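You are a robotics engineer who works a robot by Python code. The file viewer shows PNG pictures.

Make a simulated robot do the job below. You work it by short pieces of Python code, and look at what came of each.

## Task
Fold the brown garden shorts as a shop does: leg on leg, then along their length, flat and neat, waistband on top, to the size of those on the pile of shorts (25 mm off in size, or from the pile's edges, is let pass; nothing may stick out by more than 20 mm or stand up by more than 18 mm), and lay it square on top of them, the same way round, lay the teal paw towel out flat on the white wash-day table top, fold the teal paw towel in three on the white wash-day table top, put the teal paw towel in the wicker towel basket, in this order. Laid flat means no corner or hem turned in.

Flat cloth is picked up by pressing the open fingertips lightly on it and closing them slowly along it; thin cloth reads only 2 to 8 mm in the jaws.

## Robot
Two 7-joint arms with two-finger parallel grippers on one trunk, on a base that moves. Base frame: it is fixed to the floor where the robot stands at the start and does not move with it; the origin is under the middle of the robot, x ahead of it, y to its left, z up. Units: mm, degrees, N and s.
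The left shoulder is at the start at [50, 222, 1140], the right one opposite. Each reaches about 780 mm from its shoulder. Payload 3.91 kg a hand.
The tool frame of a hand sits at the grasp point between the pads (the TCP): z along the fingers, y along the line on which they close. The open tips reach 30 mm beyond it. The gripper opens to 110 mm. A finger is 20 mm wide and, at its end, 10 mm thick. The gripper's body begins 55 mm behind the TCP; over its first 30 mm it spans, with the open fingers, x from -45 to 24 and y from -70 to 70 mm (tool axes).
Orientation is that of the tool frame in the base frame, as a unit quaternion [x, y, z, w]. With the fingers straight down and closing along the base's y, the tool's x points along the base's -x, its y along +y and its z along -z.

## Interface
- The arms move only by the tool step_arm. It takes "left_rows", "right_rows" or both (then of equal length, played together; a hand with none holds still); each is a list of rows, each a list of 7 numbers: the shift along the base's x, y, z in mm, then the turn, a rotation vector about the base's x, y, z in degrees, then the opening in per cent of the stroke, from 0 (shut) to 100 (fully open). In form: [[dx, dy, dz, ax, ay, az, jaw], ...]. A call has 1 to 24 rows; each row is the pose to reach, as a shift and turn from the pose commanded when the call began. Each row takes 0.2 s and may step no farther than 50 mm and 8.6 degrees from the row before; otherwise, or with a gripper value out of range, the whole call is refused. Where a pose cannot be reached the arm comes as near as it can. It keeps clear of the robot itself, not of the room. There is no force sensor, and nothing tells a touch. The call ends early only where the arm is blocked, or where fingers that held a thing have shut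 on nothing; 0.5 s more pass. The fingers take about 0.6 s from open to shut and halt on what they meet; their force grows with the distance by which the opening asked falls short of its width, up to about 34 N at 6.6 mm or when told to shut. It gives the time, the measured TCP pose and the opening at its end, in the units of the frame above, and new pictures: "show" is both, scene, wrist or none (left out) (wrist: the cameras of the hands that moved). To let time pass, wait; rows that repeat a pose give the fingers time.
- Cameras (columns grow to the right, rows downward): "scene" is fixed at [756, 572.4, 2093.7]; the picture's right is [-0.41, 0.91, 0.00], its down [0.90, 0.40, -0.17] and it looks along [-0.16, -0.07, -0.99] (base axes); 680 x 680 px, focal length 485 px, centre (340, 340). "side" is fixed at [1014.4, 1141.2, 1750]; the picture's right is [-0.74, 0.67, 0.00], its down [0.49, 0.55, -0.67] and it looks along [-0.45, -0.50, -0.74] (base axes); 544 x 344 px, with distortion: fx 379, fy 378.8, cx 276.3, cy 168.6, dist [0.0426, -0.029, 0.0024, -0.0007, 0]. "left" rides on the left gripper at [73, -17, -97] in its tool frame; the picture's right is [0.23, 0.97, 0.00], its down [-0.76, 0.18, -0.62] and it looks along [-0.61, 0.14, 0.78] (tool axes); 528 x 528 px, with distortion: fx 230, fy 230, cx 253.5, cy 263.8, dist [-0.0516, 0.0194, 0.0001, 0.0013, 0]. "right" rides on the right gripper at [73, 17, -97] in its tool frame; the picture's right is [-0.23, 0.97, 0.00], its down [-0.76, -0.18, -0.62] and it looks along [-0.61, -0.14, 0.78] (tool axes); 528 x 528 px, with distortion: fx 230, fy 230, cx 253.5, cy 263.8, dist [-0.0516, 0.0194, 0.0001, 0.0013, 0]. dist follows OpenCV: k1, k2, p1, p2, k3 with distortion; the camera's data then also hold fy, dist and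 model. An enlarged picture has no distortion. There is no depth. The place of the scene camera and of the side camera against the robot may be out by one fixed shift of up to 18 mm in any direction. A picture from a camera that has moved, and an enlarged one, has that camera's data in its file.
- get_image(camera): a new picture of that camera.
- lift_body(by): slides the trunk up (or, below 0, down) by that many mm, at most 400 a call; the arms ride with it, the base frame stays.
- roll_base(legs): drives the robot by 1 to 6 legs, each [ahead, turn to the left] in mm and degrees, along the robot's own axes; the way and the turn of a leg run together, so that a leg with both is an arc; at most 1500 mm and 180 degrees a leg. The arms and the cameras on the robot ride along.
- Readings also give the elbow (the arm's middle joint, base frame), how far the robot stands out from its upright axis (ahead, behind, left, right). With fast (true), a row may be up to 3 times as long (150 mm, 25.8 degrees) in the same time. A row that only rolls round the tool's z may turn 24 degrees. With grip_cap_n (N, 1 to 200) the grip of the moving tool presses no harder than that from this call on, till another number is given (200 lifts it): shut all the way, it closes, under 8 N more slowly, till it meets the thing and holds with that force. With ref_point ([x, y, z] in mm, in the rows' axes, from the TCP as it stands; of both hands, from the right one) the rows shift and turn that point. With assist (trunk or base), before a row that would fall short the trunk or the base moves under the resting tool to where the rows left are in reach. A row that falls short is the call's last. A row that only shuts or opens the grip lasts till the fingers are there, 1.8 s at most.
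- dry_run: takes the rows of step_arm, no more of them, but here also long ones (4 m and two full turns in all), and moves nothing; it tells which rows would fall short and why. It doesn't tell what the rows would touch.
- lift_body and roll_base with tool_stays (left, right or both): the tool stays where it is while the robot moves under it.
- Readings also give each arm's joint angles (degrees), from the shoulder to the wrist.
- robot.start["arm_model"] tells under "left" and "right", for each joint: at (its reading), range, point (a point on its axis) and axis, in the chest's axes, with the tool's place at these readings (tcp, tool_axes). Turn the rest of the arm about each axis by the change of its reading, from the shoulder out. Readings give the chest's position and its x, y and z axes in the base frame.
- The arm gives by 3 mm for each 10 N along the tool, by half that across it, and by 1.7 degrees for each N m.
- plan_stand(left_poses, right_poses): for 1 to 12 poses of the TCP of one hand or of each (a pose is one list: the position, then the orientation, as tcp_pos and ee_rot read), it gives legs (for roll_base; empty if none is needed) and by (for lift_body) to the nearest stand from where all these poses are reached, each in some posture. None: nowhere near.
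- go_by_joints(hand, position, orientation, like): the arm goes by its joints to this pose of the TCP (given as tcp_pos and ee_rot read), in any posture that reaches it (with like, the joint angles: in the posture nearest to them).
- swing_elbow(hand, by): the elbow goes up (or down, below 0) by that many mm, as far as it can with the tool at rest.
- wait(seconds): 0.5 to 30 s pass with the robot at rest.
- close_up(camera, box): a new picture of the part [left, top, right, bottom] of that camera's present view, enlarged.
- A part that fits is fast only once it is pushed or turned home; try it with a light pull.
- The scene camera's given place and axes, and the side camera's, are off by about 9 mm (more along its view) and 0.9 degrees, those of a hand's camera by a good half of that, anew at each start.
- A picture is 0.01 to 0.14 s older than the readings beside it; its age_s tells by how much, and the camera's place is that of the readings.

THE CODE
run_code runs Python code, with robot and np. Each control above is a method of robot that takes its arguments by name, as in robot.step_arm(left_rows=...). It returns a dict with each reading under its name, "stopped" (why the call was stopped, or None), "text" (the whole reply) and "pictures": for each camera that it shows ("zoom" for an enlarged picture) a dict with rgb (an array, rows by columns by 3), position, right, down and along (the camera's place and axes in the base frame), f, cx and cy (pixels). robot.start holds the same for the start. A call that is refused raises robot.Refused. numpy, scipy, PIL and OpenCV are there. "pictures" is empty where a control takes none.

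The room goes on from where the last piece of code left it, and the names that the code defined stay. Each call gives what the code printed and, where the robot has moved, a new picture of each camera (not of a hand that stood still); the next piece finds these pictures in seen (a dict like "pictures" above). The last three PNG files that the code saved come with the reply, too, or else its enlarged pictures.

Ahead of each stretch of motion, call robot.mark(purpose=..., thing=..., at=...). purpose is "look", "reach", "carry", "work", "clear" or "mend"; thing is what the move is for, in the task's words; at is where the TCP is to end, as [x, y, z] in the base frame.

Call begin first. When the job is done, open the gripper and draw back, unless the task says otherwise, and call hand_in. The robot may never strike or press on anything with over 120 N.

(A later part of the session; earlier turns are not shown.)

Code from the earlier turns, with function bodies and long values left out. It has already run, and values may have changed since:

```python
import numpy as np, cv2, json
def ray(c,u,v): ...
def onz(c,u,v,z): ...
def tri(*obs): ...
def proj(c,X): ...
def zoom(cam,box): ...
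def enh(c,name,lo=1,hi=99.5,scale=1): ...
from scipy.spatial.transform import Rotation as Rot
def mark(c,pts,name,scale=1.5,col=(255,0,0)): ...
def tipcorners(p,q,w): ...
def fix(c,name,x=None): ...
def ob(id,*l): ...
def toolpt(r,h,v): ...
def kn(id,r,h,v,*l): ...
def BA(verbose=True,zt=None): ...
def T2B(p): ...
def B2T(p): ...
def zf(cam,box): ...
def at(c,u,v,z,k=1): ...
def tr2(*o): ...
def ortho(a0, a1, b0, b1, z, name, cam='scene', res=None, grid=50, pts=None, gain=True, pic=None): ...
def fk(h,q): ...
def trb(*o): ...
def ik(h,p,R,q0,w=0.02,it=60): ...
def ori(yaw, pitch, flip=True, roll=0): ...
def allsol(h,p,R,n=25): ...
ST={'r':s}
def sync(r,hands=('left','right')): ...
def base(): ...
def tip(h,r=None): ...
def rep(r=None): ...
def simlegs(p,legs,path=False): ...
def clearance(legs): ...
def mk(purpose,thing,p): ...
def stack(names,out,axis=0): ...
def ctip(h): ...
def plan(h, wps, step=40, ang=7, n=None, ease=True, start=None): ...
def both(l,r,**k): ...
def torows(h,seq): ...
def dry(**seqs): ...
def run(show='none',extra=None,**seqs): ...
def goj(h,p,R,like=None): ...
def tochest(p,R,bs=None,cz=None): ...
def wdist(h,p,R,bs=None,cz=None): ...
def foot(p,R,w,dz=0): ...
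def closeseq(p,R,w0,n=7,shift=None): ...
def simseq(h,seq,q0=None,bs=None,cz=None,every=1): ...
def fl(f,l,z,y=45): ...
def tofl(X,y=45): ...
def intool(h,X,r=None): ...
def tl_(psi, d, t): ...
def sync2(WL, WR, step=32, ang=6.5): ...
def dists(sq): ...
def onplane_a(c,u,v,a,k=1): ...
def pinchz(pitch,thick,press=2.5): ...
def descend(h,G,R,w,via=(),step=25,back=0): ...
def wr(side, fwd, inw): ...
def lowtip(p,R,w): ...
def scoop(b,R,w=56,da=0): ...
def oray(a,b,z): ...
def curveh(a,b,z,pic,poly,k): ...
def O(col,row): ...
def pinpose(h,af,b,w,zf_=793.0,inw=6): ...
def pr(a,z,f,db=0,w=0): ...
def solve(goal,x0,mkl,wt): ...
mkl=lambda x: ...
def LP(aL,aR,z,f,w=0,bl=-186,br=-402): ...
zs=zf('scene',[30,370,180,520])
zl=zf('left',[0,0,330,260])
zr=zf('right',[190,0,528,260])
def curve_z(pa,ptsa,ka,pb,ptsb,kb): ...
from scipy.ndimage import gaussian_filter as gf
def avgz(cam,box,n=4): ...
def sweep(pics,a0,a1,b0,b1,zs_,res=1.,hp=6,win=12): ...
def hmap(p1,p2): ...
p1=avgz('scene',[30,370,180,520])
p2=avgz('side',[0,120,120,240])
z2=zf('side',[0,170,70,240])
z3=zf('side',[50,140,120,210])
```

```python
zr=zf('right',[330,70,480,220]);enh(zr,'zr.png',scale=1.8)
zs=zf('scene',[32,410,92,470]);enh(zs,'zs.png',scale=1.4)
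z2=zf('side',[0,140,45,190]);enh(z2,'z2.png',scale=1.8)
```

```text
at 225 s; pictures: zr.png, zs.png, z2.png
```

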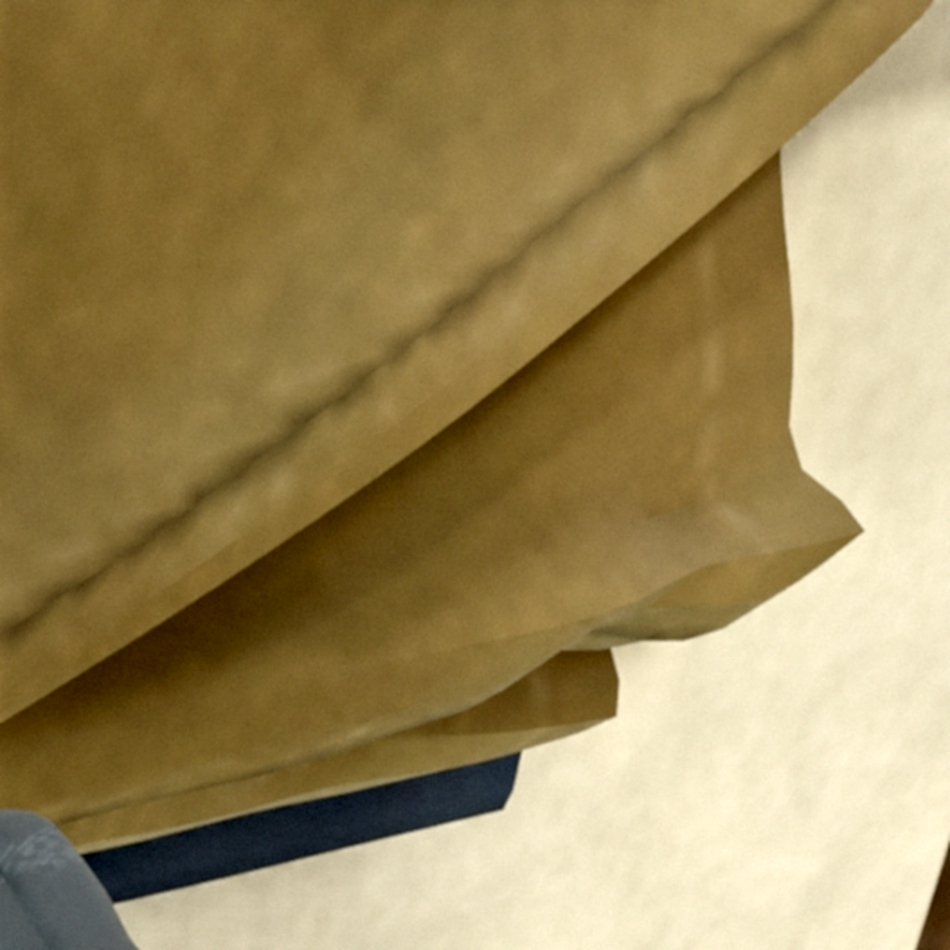

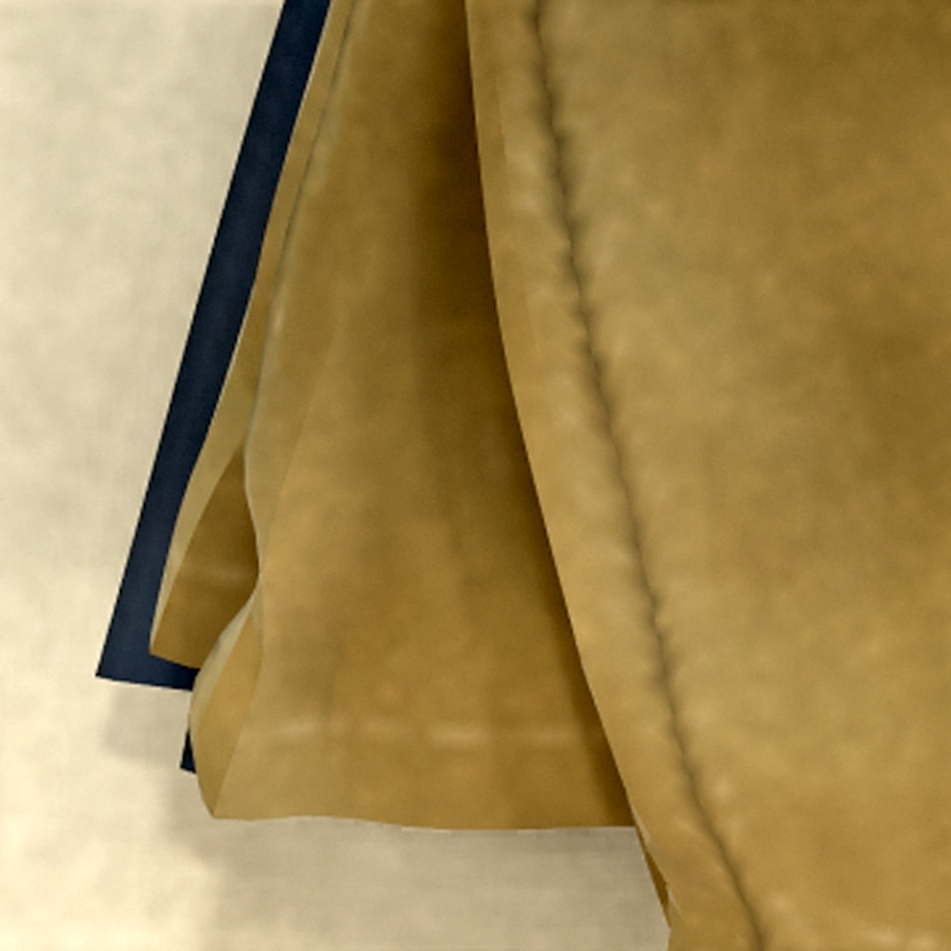

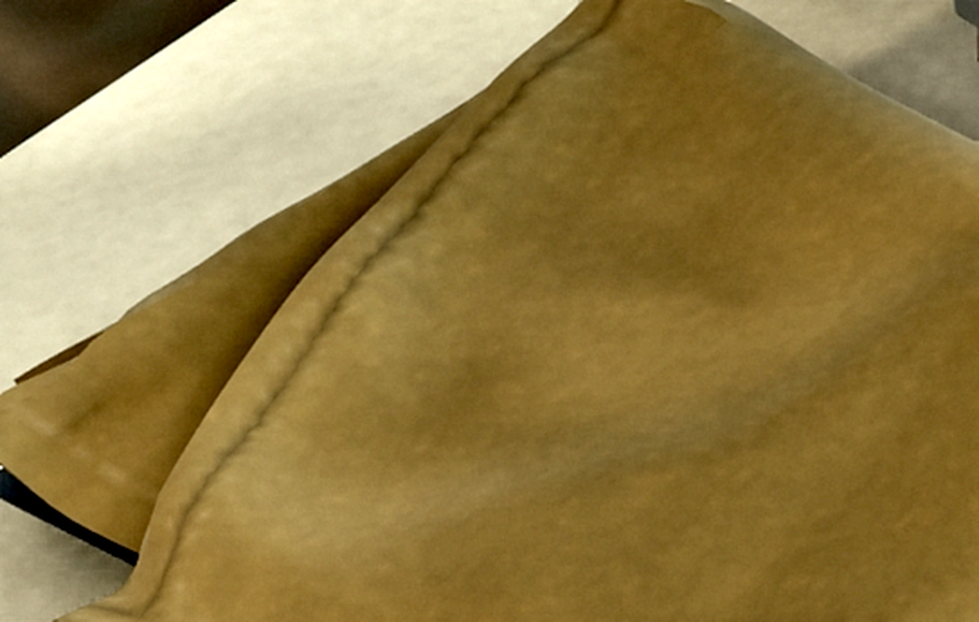

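```python
print('corner',tr2((zs,215,819,1.4),(zr,862,530,1.8)))
print('low corner',tr2((zs,152,653,1.4),(zr,616,716,1.8)))
print('kink',tr2((zs,259,580,1.4),(zr,570,640,1.8)))
print('stitch',tr2((zs,285,738,1.4),(zr,735,515,1.8)),tr2((zs,465,738,1.4),(zr,710,370,1.8)))
curve_z(zs,[(345,10),(310,170),(277,320),(250,430),(250,510),(192,700)],1.4,zr,[(60,820),(200,790),(350,748),(470,708),(560,652),(690,638),(725,627),(862,530)],1.8)
print('hem');curve_z(zs,[(260,817),(330,819),(410,827),(500,828),(600,827)],1.4,zr,[(862,530),(802,469),(790,428),(793,330),(780,155)],1.8)
p3=avgz('right',[230,0,528,230]);hmap(p1,p3)
```

```text
corner (array([1066.5, -412.4,  845.6]), [1.0, 1.0])
low corner (array([1044.6, -436.8,  830.7]), [0.8, 0.8])
kink (array([1031.4, -421.1,  832.5]), [0.9, 0.9])
stitch (array([1054.1, -408.6,  836.5]), [1.8, 1.8]) (array([1052.6, -387. ,  827.8]), [0.2, 0.2])
[ 942. -422.  842.] 0.5
[ 968. -426.  835.] 0.2
[ 991. -426.  835.] 0.5
[1006. -412.  861.] 0.2
[1020. -417.  848.] 0.4
[1050. -423.  842.] 5.0
hem
[1066. -409.  842.] 0.3
[1067. -403.  833.] 0.8
[1067. -393.  828.] 0.6
[1066. -380.  826.] 0.7
[1065. -366.  822.] 0.7
        -165   -190   -215   -240   -265   -290   -315   -340   -365   -390   -415   -440
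 1120    .      .      .      .      .      .    -3/4     .     7/5    0/5    4/7    4/6 
 1095    .      .      .      .      .      .      .      .    40/4   -1/7    1/6    4/7 
 1070    .      .      .      .      .      .    33/4   16/5   18/6   24/6   31/4   21/5 
 1045    .      .      .      .      .      .    37/4   22/3   19/6    7/6     .      .  
 1020    .      .      .      .      .      .    31/4   37/5   34/6   27/6   27/7   24/5 
  995    .      .      .      .    19/4     .      .    30/7   52/7   45/7   27/7   16/7 
  970    .      .      .      .    15/3   15/4   30/6   30/7   54/8   46/8   30/8   18/8 
  945    .      .      .      .     3/6    4/4   28/8   30/8   54/7   45/9   36/6    4/4 
  920    .      .      .     3/3    1/6    1/5   30/6   30/8   31/7   43/9   33/5   13/5 
  895    .      .      .      .     0/4   -1/5   37/4   34/7   34/7   42/8     .    13/6 
  870    .      .      .      .      .      .    43/5   13/6   19/7   19/5     .    13/6
at 225 s; pictures: 316_zoom.png, 317_zoom.png, 318_zoom.png
```

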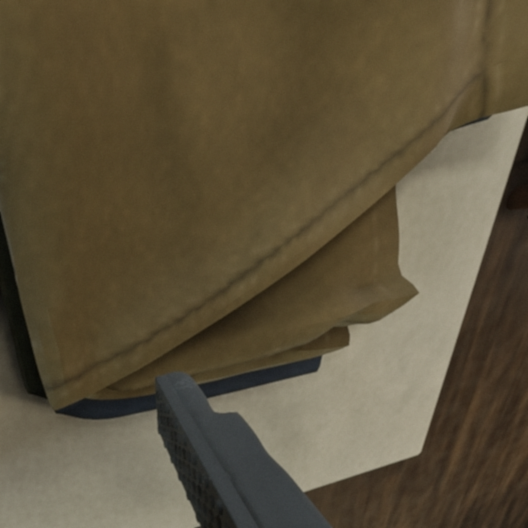

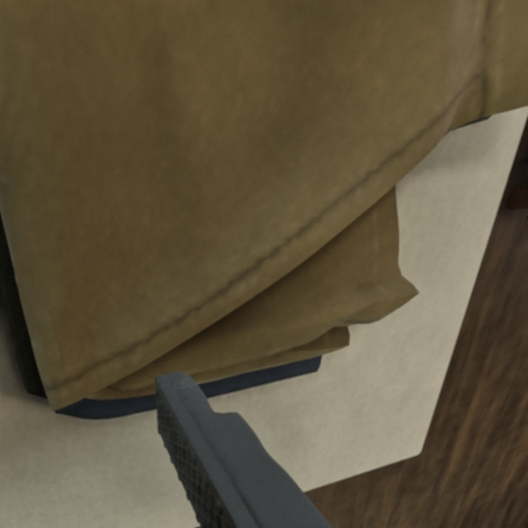

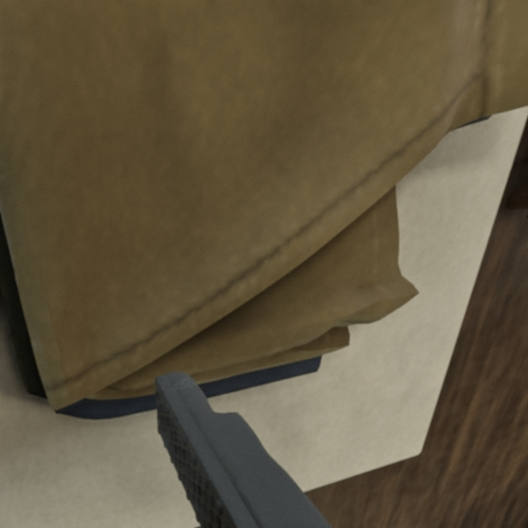

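```python
curve_z(zs,[(467,10),(478,170),(500,320),(540,500),(580,680),(630,815)],1.4,z2,[(580,0),(500,75),(450,118),(400,175),(320,258),(260,345),(210,410),(160,495),(140,560)],1.8)
print('leg edge');curve_z(zs,[(345,10),(310,170),(277,320),(250,430),(250,510)],1.4,z2,[(480,95),(400,140),(320,188),(240,235),(180,278),(125,312),(100,335)],1.8)
for f in(0,10,20,30): print(f,wdist('right',[1012,-400,815],wr('right',f,0)),wdist('right',[1050,-400,815],wr('right',f,0)))
print(ST['r']['trunk travel left (down, up)'])
```

```text
[ 940. -403.  840.] 0.2
[ 965. -397.  839.] 0.3
[ 987. -388.  840.] 0.3
[1014. -377.  838.] 0.2
[1041. -367.  836.] 0.2
[1061. -358.  830.] 0.1
leg edge
[ 943. -432.  824.] 0.2
[ 968. -430.  829.] 0.1
[ 992. -429.  830.] 0.2
[1009. -430.  830.] 0.1
[1021. -425.  834.] 0.1
0 618 655
10 581 618
20 546 583
30 515 552
[-361.0, 122.0]
at 225 s; pictures: none, as the robot has not moved
```

```python
RL=wr('left',8,4);RR=wr('right',33,18)
WL=[([880,-196,900],RL,14),([900,-198,860],RL,14),([900,-198,819],RL,14)]
WR=[([980,-394,900],RR,14),([1062,-388,865],RR,14),([1062,-388,825],RR,14)]
sq=sync2(WL,WR,step=24)
t=dry(**sq);assert 'every row' in t
robot.mark(purpose='work',thing='smooth the brown garden shorts flat',at=[float(v) for v in T2B([1046,-460,850]).round()])
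run(**sq)
s2=plan('right',[([1062,-415,824],RR,14),([1060,-452,823],RR,14),([1052,-470,850],RR,14),([1020,-470,900],RR,14)],step=13)
t=dry(right=s2);assert 'every row' in t
n=len(s2);s1=[(np.array([900,-198,819.]),RL,14)]*(n-6)+plan('left',[([900,-198,850],RL,14),([870,-190,915],RL,14)],n=6)
run(left=s1,right=s2)
p1=avgz('scene',[30,370,180,520]);p2=avgz('side',[0,120,120,240]);hmap(p1,p2)
_=ortho(780,1200,-520,-80,820,'o.png',res=0.45)
z2=zf('side',[0,120,120,240]);enh(z2,'z2.png',scale=2)
```

```text
dry: every row is in reach
t 228.9 stopped: None base [ 359.3 -215.1   -2.1] chest z 1119.2
  left tip [ 900.8 -198.2  823.1] cmd [ 900. -198.  819.] w 13.8 q [  96.   13. -115.   74.  -83.   61.  -29.] elb [ 715.   41. 1140.]
  right tip [1062.  -388.1  828.3] cmd [1062. -388.  825.] w 14.0 q [ 73.  21. -77.  45. -98.  47. -78.] elb [ 675. -542. 1040.]
dry: every row is in reach
t 232.4 stopped: None base [ 359.3 -215.1   -2.1] chest z 1118.5
  left tip [ 870.3 -189.6  915.2] cmd [ 870. -190.  915.] w 14.3 q [ 108.   19. -113.   86.  -77.   68.  -24.] elb [ 700.   69. 1200.]
  right tip [1020.1 -469.9  900.5] cmd [1020. -470.  900.] w 14.3 q [ 78.  40. -76.  66. -94.  55. -75.] elb [ 632. -630. 1073.]
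        -165   -190   -215   -240   -265   -290   -315   -340   -365   -390   -415   -440
 1120  49/4   51/4   21/5   22/6   27/8   30/7     .      .      .      .      .      .  
 1095  12/5   22/6   21/8   22/7   22/8   25/7   28/7     .      .      .      .      .  
 1070  25/6   24/8   22/8   22/8   21/9   24/8   27/8   27/5     .     1/5    0/3     .  
 1045  27/8   27/8   27/5   27/5   27/7   27/6   28/5   33/6     .     0/5   16/7     .  
 1020  19/8   27/8   28/7   28/7   28/6   24/5   24/6   31/7   34/8   37/6   25/3   33/6 
  995  21/8   28/8   28/8   28/7   27/6   25/6   24/7   24/8   36/9   37/8   -3/4   34/9 
  970  22/8   28/8   28/8   28/4   27/3   24/5   24/8   24/8   34/8   36/8    1/5   33/7 
  945  27/9   30/8   30/8   30/4   25/5   24/7   24/8   24/8   25/7   34/9   33/5   25/5 
  920  28/9   33/8   33/8     .      .      .    22/4   25/7   25/7   36/7   10/4   12/4 
  895  28/7   34/5   33/4     .      .      .    58/3   28/4     .    36/4   13/3   18/6 
  870  -3/4   19/6     .      .      .      .    58/4   58/5     .      .    33/5   33/7 
o.png a=1200-0.450*row, b=-80-0.450*col
at 232 s; pictures: scene, right, left, side, o.png, z2.png
```

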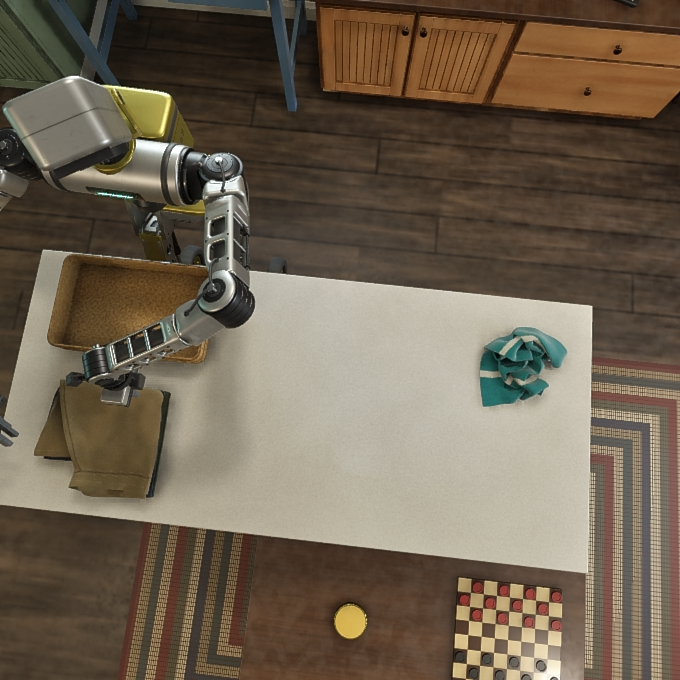

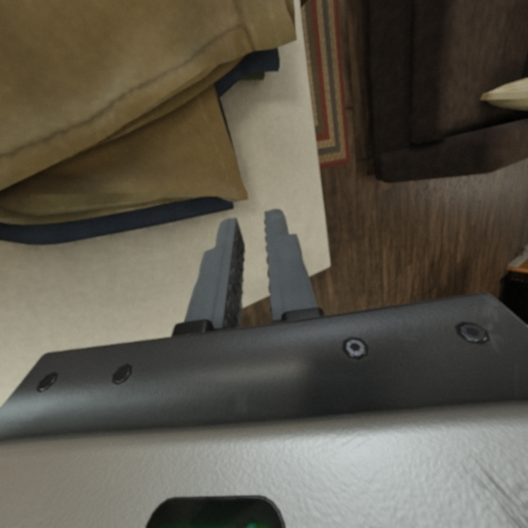

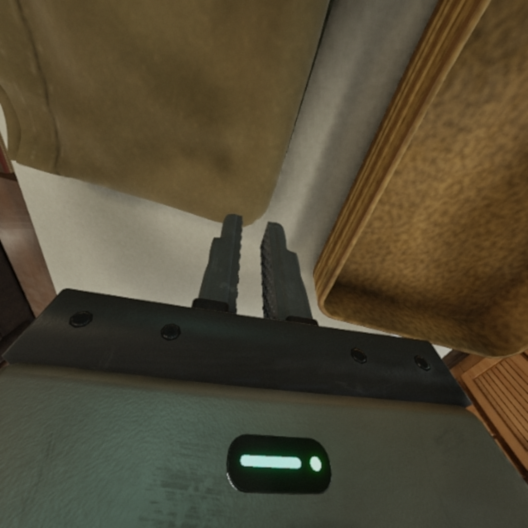

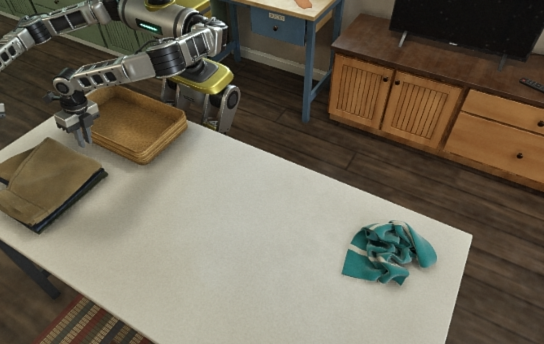

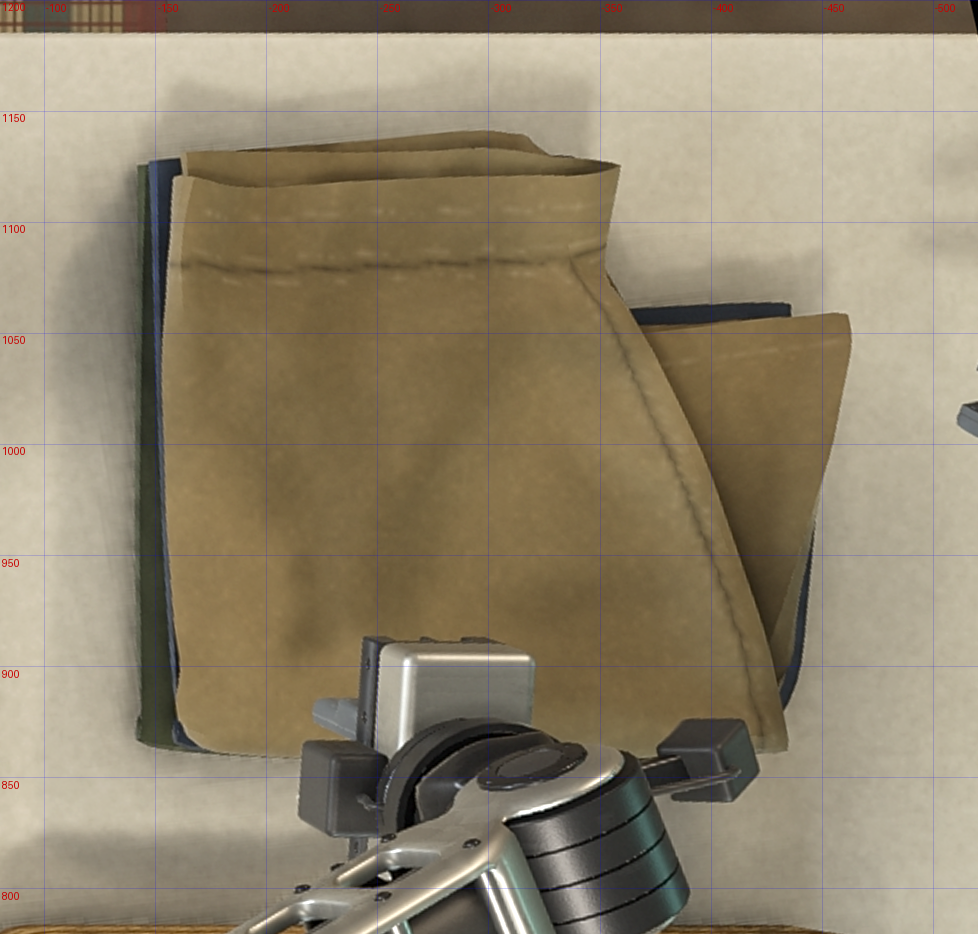

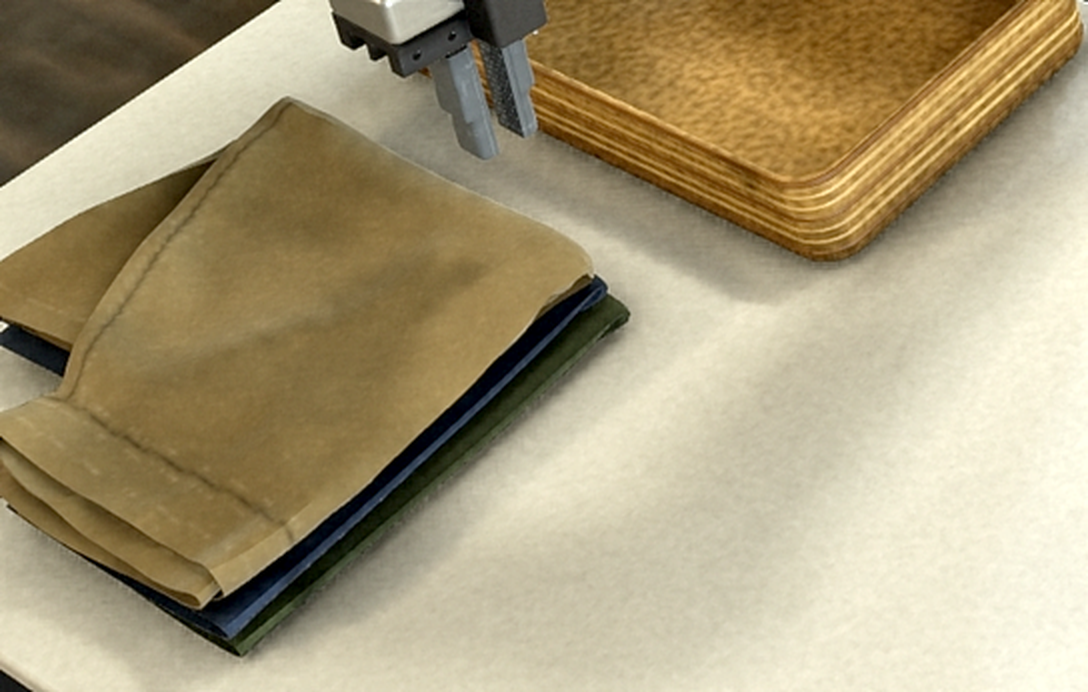

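```python
zr=zf('right',[100,0,320,240]);enh(zr,'zr.png',scale=1.8)
zs=zf('scene',[25,410,115,505]);enh(zs,'zs.png',scale=1.4)
```

```text
at 232 s; pictures: zr.png, zs.png
```

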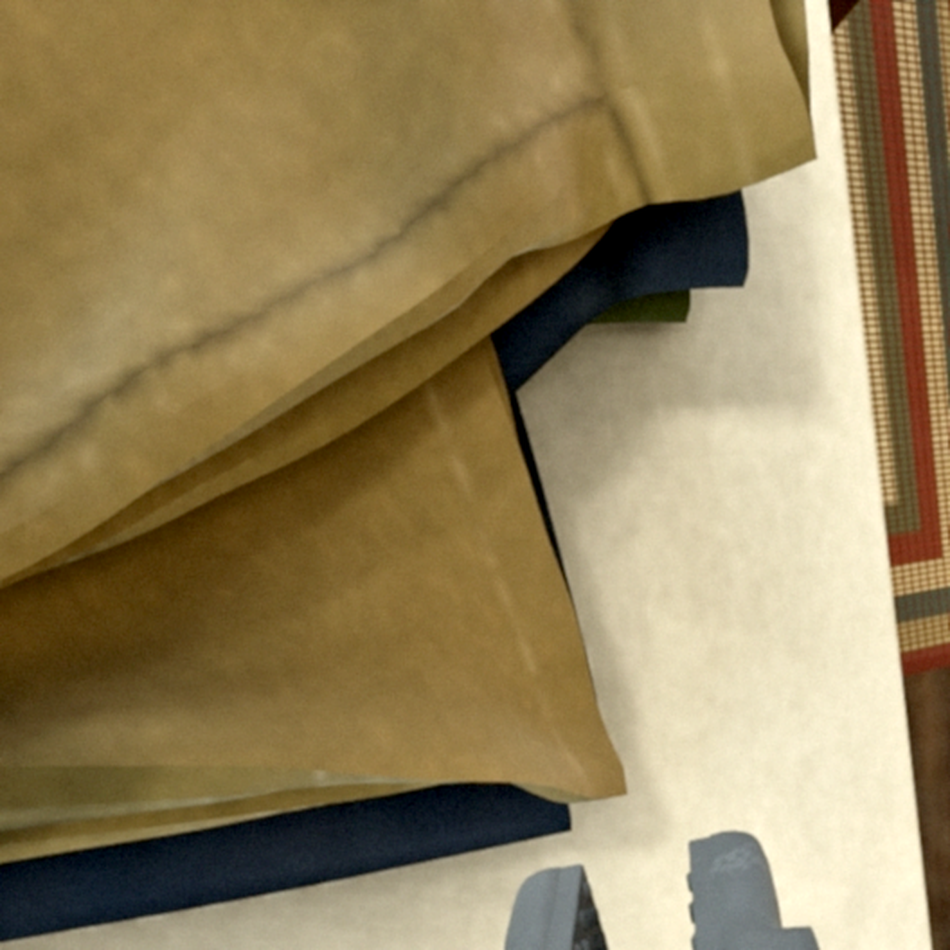

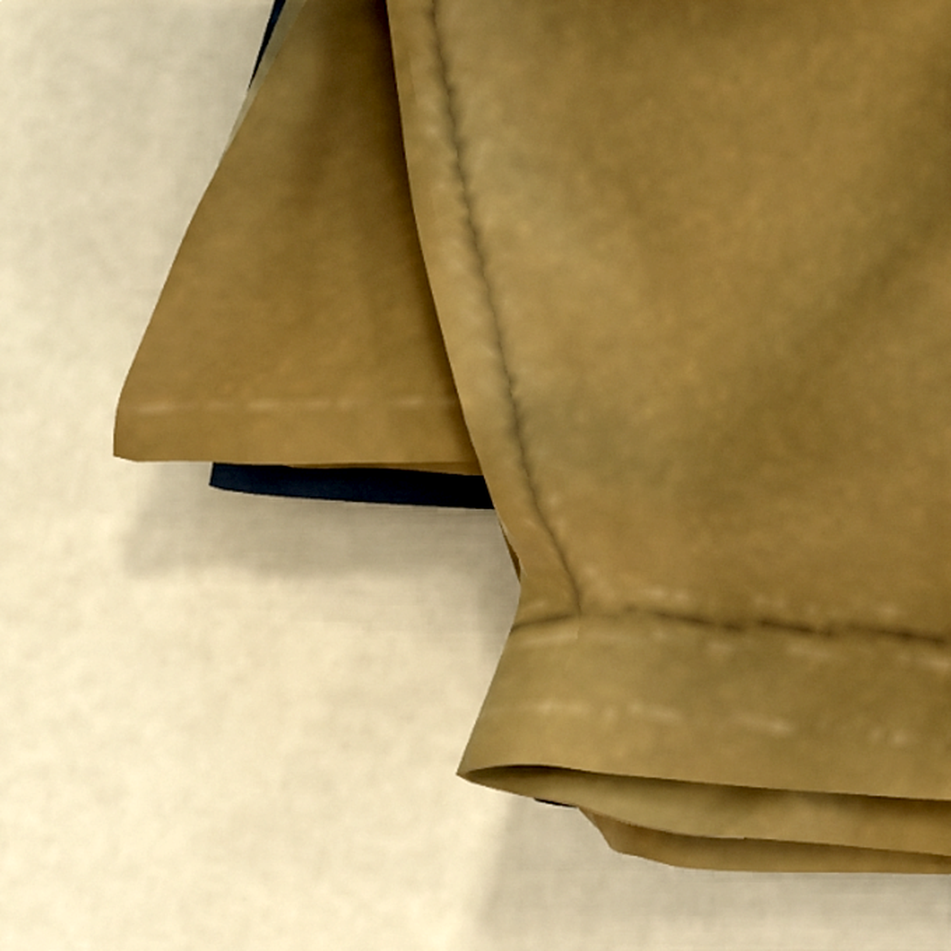

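```python
print('leg corner',tr2((zs,114,457,1.4),(zr,626,793,1.8)))
print('waist corner',tr2((zs,457,774,1.4),(zr,816,158,1.8)))
print('junction',tr2((zs,580,613,1.4),(zr,603,99,1.8)))
print('seam end',tr2((zs,512,627,1.4),(zr,650,203,1.8)))
```

```text
leg corner (array([1057.8, -456.7,  826.8]), [0.4, 0.4])
waist corner (array([1119.6, -343.1,  849.2]), [0.6, 0.6])
junction (array([1080.9, -328.2,  834.9]), [0.7, 0.7])
seam end (array([1086.6, -344.5,  835.3]), [0.0, 0.0])
at 232 s; pictures: none, as the robot has not moved
```

```python
RR=wr('right',45,14)
print(wdist('right',[1119,-322,828],RR))
s=plan('right',[([1085,-370,895],RR,0),([1119,-320,866],RR,0),([1119,-322,832],RR,0)],step=22)+[(np.array([1119,-324,827.]),RR,0)]
s+=[(np.array([1119,b,z]),RR,0) for b,z in[(-330,827),(-337,827),(-342,828),(-344,838),(-346,855)]]
s+=plan('right',[([1070,-420,905],RR,0)],step=30,start=s[-1])
t=dry(right=s);assert 'every row' in t
robot.mark(purpose='work',thing='smooth the brown garden shorts flat',at=[float(v) for v in T2B([1098,-345,850]).round()])
run(right=s)
p1=avgz('scene',[30,370,180,520]);p2=avgz('side',[0,120,120,240]);hmap(p1,p2)
_=ortho(780,1200,-520,-80,820,'o.png',res=0.45)
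zr=zf('right',[60,0,320,260]);enh(zr,'zr.png',scale=1.8)
zs=zf('scene',[25,410,115,505]);enh(zs,'zs.png',scale=1.4)
```

```text
587
dry: every row is in reach
t 237.8 stopped: None base [ 359.3 -215.1   -2.1] chest z 1118.5
  left tip [ 870.2 -189.5  915.4] cmd [ 870. -190.  915.] w 14.3 q [ 108.   19. -113.   86.  -77.   68.  -25.] elb [ 700.   69. 1200.]
  right tip [1069.9 -419.9  905.3] cmd [1070. -420.  905.] w 0.0 q [  78.   32.  -80.   63. -110.   43.  -63.] elb [ 657. -594. 1067.]
        -165   -190   -215   -240   -265   -290   -315   -340   -365   -390   -415   -440
 1120    .      .    22/6   22/7   25/8   27/8   -3/3     .      .      .      .      .  
 1095  28/6   24/6   22/8   22/8   22/8   22/8   22/8   21/4   16/4     .      .      .  
 1070  27/6   24/7   22/7   22/8   21/9   21/7   22/8   19/4     .     1/6    0/3     .  
 1045  15/7   27/7   27/4   27/4   27/7   28/7   27/5   31/6   31/3    1/5   16/6     .  
 1020  19/8   28/8   28/7   28/7   28/7   27/7   24/6   31/7   33/8   37/6     .    33/6 
  995  22/9   28/7   27/8   28/7   27/7   25/7   24/6   24/8   34/8   37/7   -3/5   34/9 
  970  22/8   28/7   28/7   28/5   27/5   24/5   24/8   24/8   34/8   36/8    3/5   33/7 
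  945  25/9   31/8   31/8   30/3   27/5   24/7   24/8   24/8   24/8   36/9   34/5   25/4 
  920  27/9   34/9   34/8     .      .      .    22/5   25/8   25/8   36/7   33/4   12/4 
  895  28/7   36/5   34/5     .      .      .      .    28/6   27/7   34/6   13/4   16/5 
  870  -3/4   19/6     .      .      .      .      .    58/5     .      .    34/5   31/7 
o.png a=1200-0.450*row, b=-80-0.450*col
at 238 s; pictures: scene, right, side, o.png, zr.png, zs.png
```

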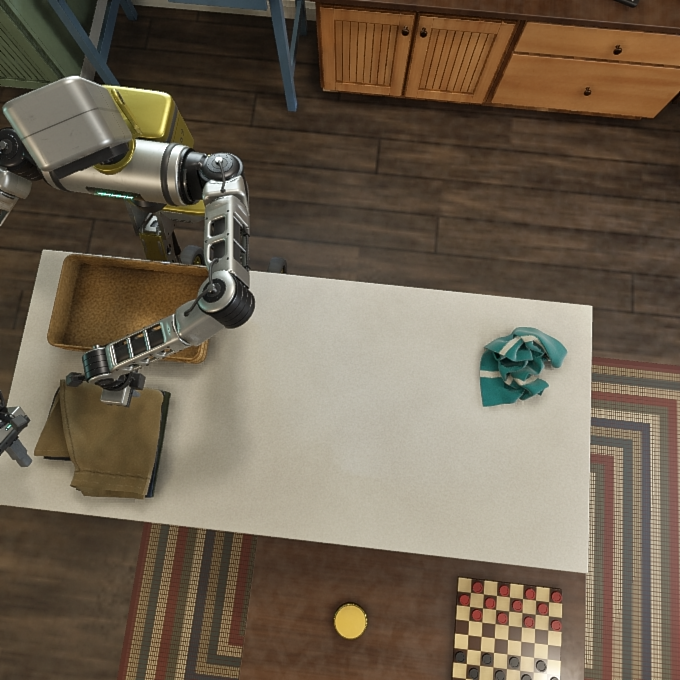

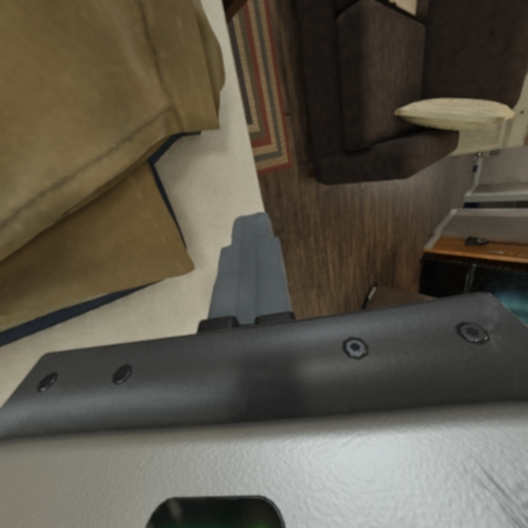

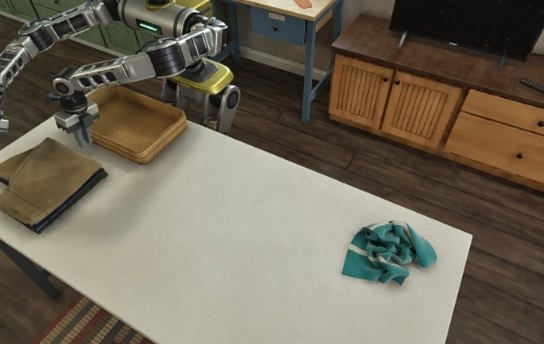

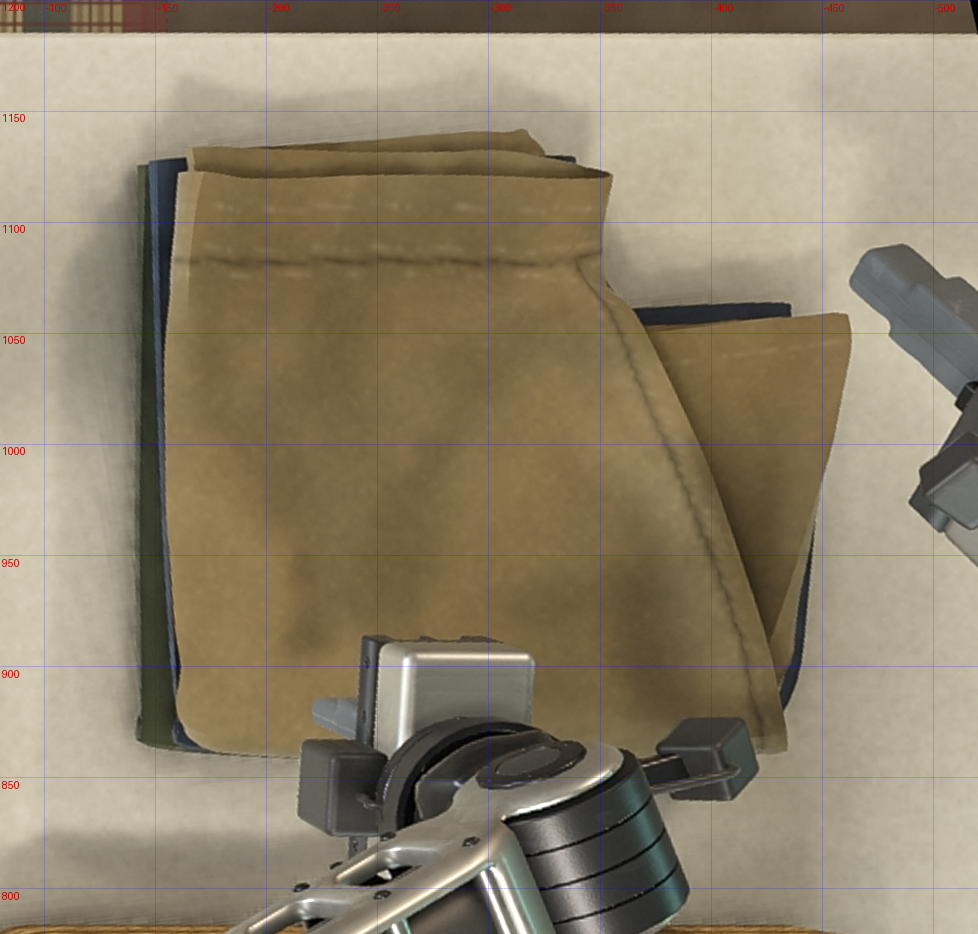

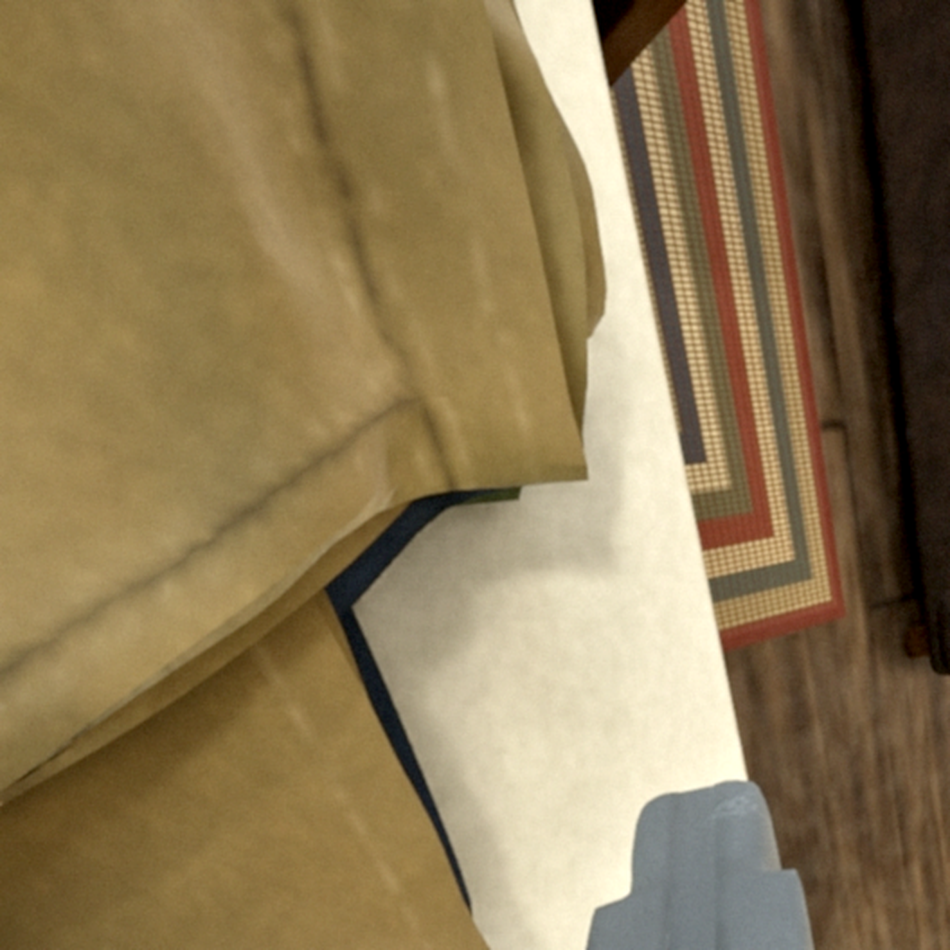

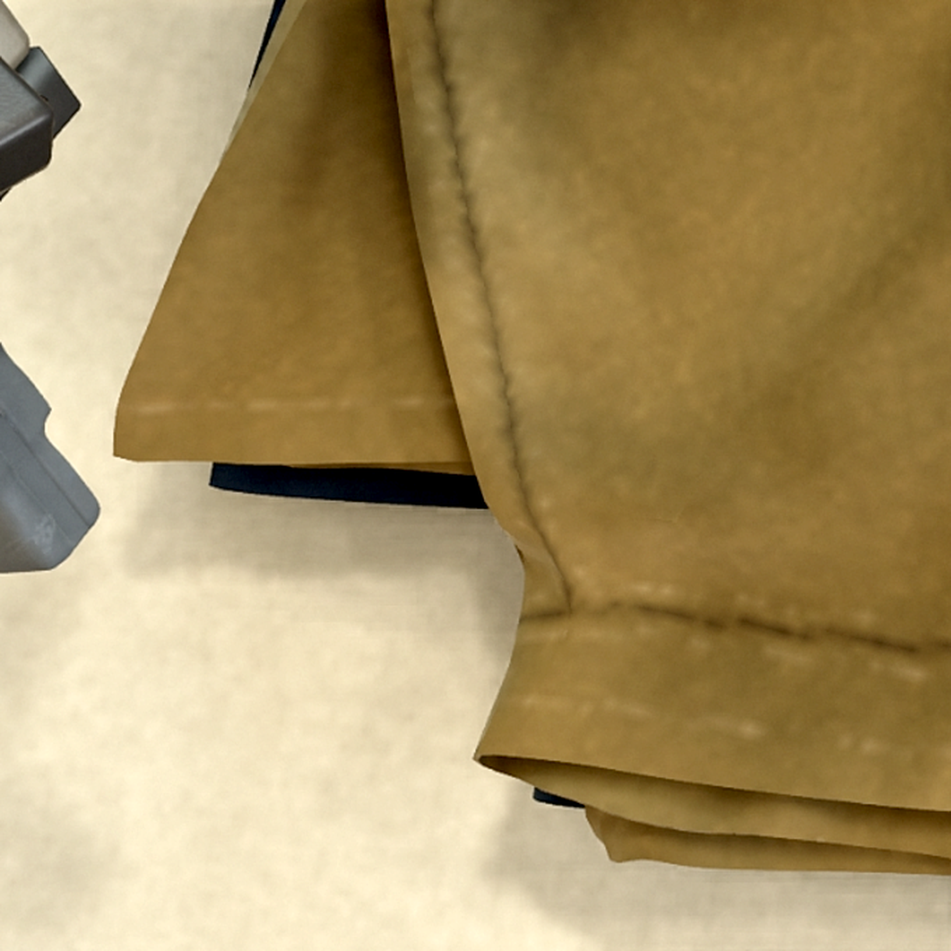

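```python
print('waist corner',tr2((zs,475,757,1.4),(zr,587,478,1.8)))
print('junction',tr2((zs,570,610,1.4),(zr,416,399,1.8)))
z2=zf('side',[0,120,120,240]);enh(z2,'z2.png',scale=2)
z1=zf('scene',[30,370,180,520]);enh(z1,'z1.png',scale=1.5)
```

```text
waist corner (array([1118.7, -350.3,  828.5]), [0.9, 0.9])
junction (array([1080.8, -333.1,  829.8]), [1.2, 1.2])
at 238 s; pictures: z2.png, z1.png
```

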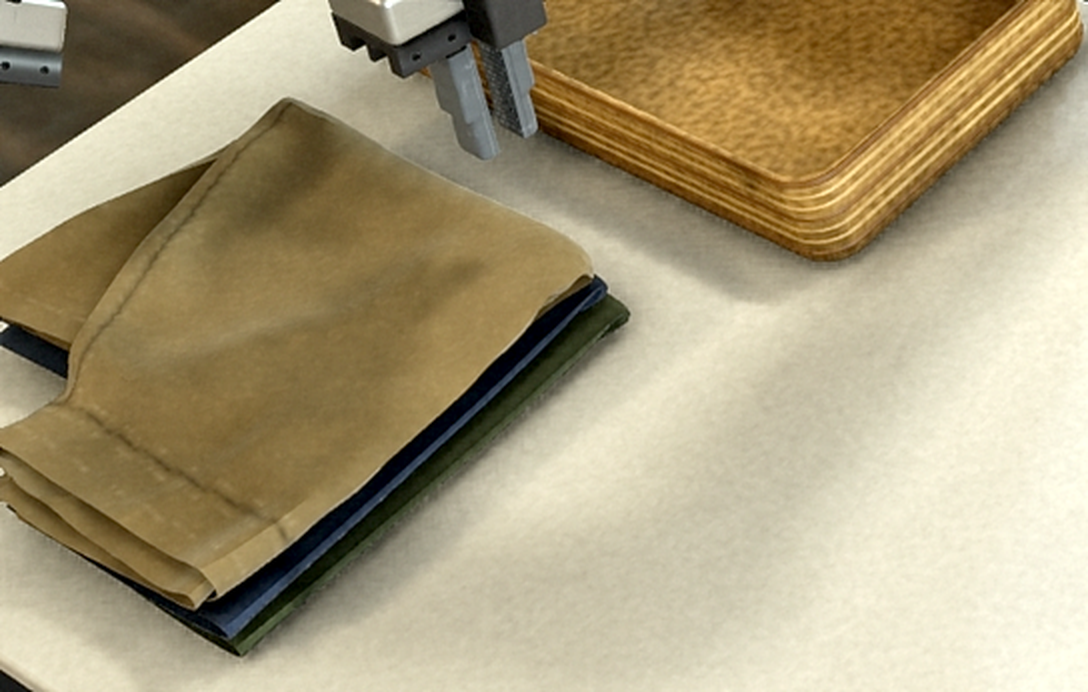

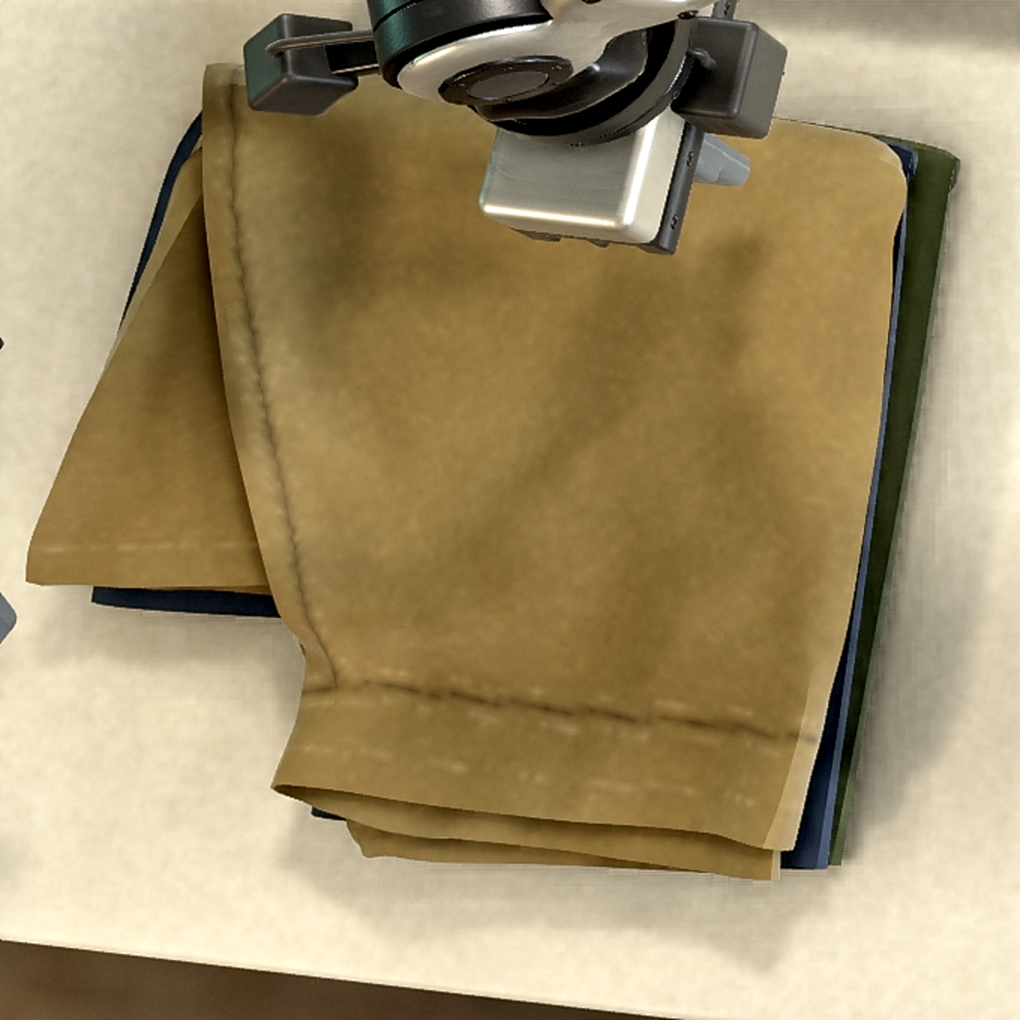

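```python
RR=Rot.from_euler('z',19,degrees=True)*wr('right',1,12)
y=RR.apply([0,1,0]);print(y)
o=np.array([np.sin(np.radians(19)),-np.cos(np.radians(19)),0]);c=np.array([960,-386,0.])
P=lambda s,z:c+o*s+[0,0,z]
print(wdist('right',P(-24,825),RR))
s=plan('right',[(P(-20,885),RR,62),(P(-25,850),RR,62),(P(-24,830),RR,62)],step=24)+[(P(-22,825.5),RR,62)]
s+=[(P(d,z),RR,62) for d,z in[(-15,825),(-8,825),(-2,826),(1,836),(3,855)]]
s+=plan('right',[([880,-400,930],wr('right',14,6),62)],step=30,start=s[-1])
t=dry(right=s);assert 'every row' in t
robot.mark(purpose='work',thing='smooth the brown garden shorts flat',at=[float(v) for v in T2B(P(0,856)).round()])
run(right=s)
p1=avgz('scene',[30,370,180,520]);p2=avgz('side',[0,120,120,240]);hmap(p1,p2)
_=ortho(780,1200,-520,-80,820,'o.png',res=0.45)
z2=zf('side',[0,120,120,240]);enh(z2,'z2.png',scale=2)
```

```text
[0.94537457 0.32551857 0.01745241]
569
dry: every row is in reach
t 243.1 stopped: None base [ 359.3 -215.1   -2.1] chest z 1118.5
  left tip [ 870.2 -189.6  915.3] cmd [ 870. -190.  915.] w 14.3 q [ 108.   19. -113.   86.  -77.   68.  -25.] elb [ 700.   69. 1200.]
  right tip [ 879.5 -399.7  930.3] cmd [ 880. -400.  930.] w 62.1 q [ 88.  42. -83.  96. -98.  82. -39.] elb [ 632. -635. 1113.]
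        -165   -190   -215   -240   -265   -290   -315   -340   -365   -390   -415   -440
 1120  13/4     .    22/6   22/7   27/8   27/8   -3/4     .      .      .      .      .  
 1095  13/7   27/5   22/8   22/7   22/8   22/8   24/7   21/3   15/3     .      .      .  
 1070  30/6   27/7   24/8   22/7   21/9   22/8   24/8   21/4     .     0/5   -1/3     .  
 1045  16/7   28/7   28/6   28/4   27/6   28/7   28/7   30/5   31/5   30/4   18/6     .  
 1020  22/8   28/7   28/8   30/7   30/7   27/6   25/7   25/7   31/9   33/8   -3/4   33/6 
  995  24/8   27/6   27/8   28/7   28/7   25/7   24/8   24/8   33/8   33/9   33/5   34/8 
  970  25/7   27/8   27/8   28/5   27/5   24/6   24/8   24/8   24/7   33/8   31/7   33/6 
  945  25/7   30/8   30/8   30/3   25/4   24/6   24/8   24/9   24/8   31/8   30/6     .  
  920  30/5   34/8   34/8     .      .      .      .    25/7   25/8   30/5     .    12/5 
  895  30/5   37/6   36/4     .    16/3     .    58/3   30/3     .      .      .    15/6 
  870  -3/4     .      .      .      .      .      .    58/4     .      .      .    22/7 
o.png a=1200-0.450*row, b=-80-0.450*col
at 243 s; pictures: scene, right, side, o.png, z2.png
```

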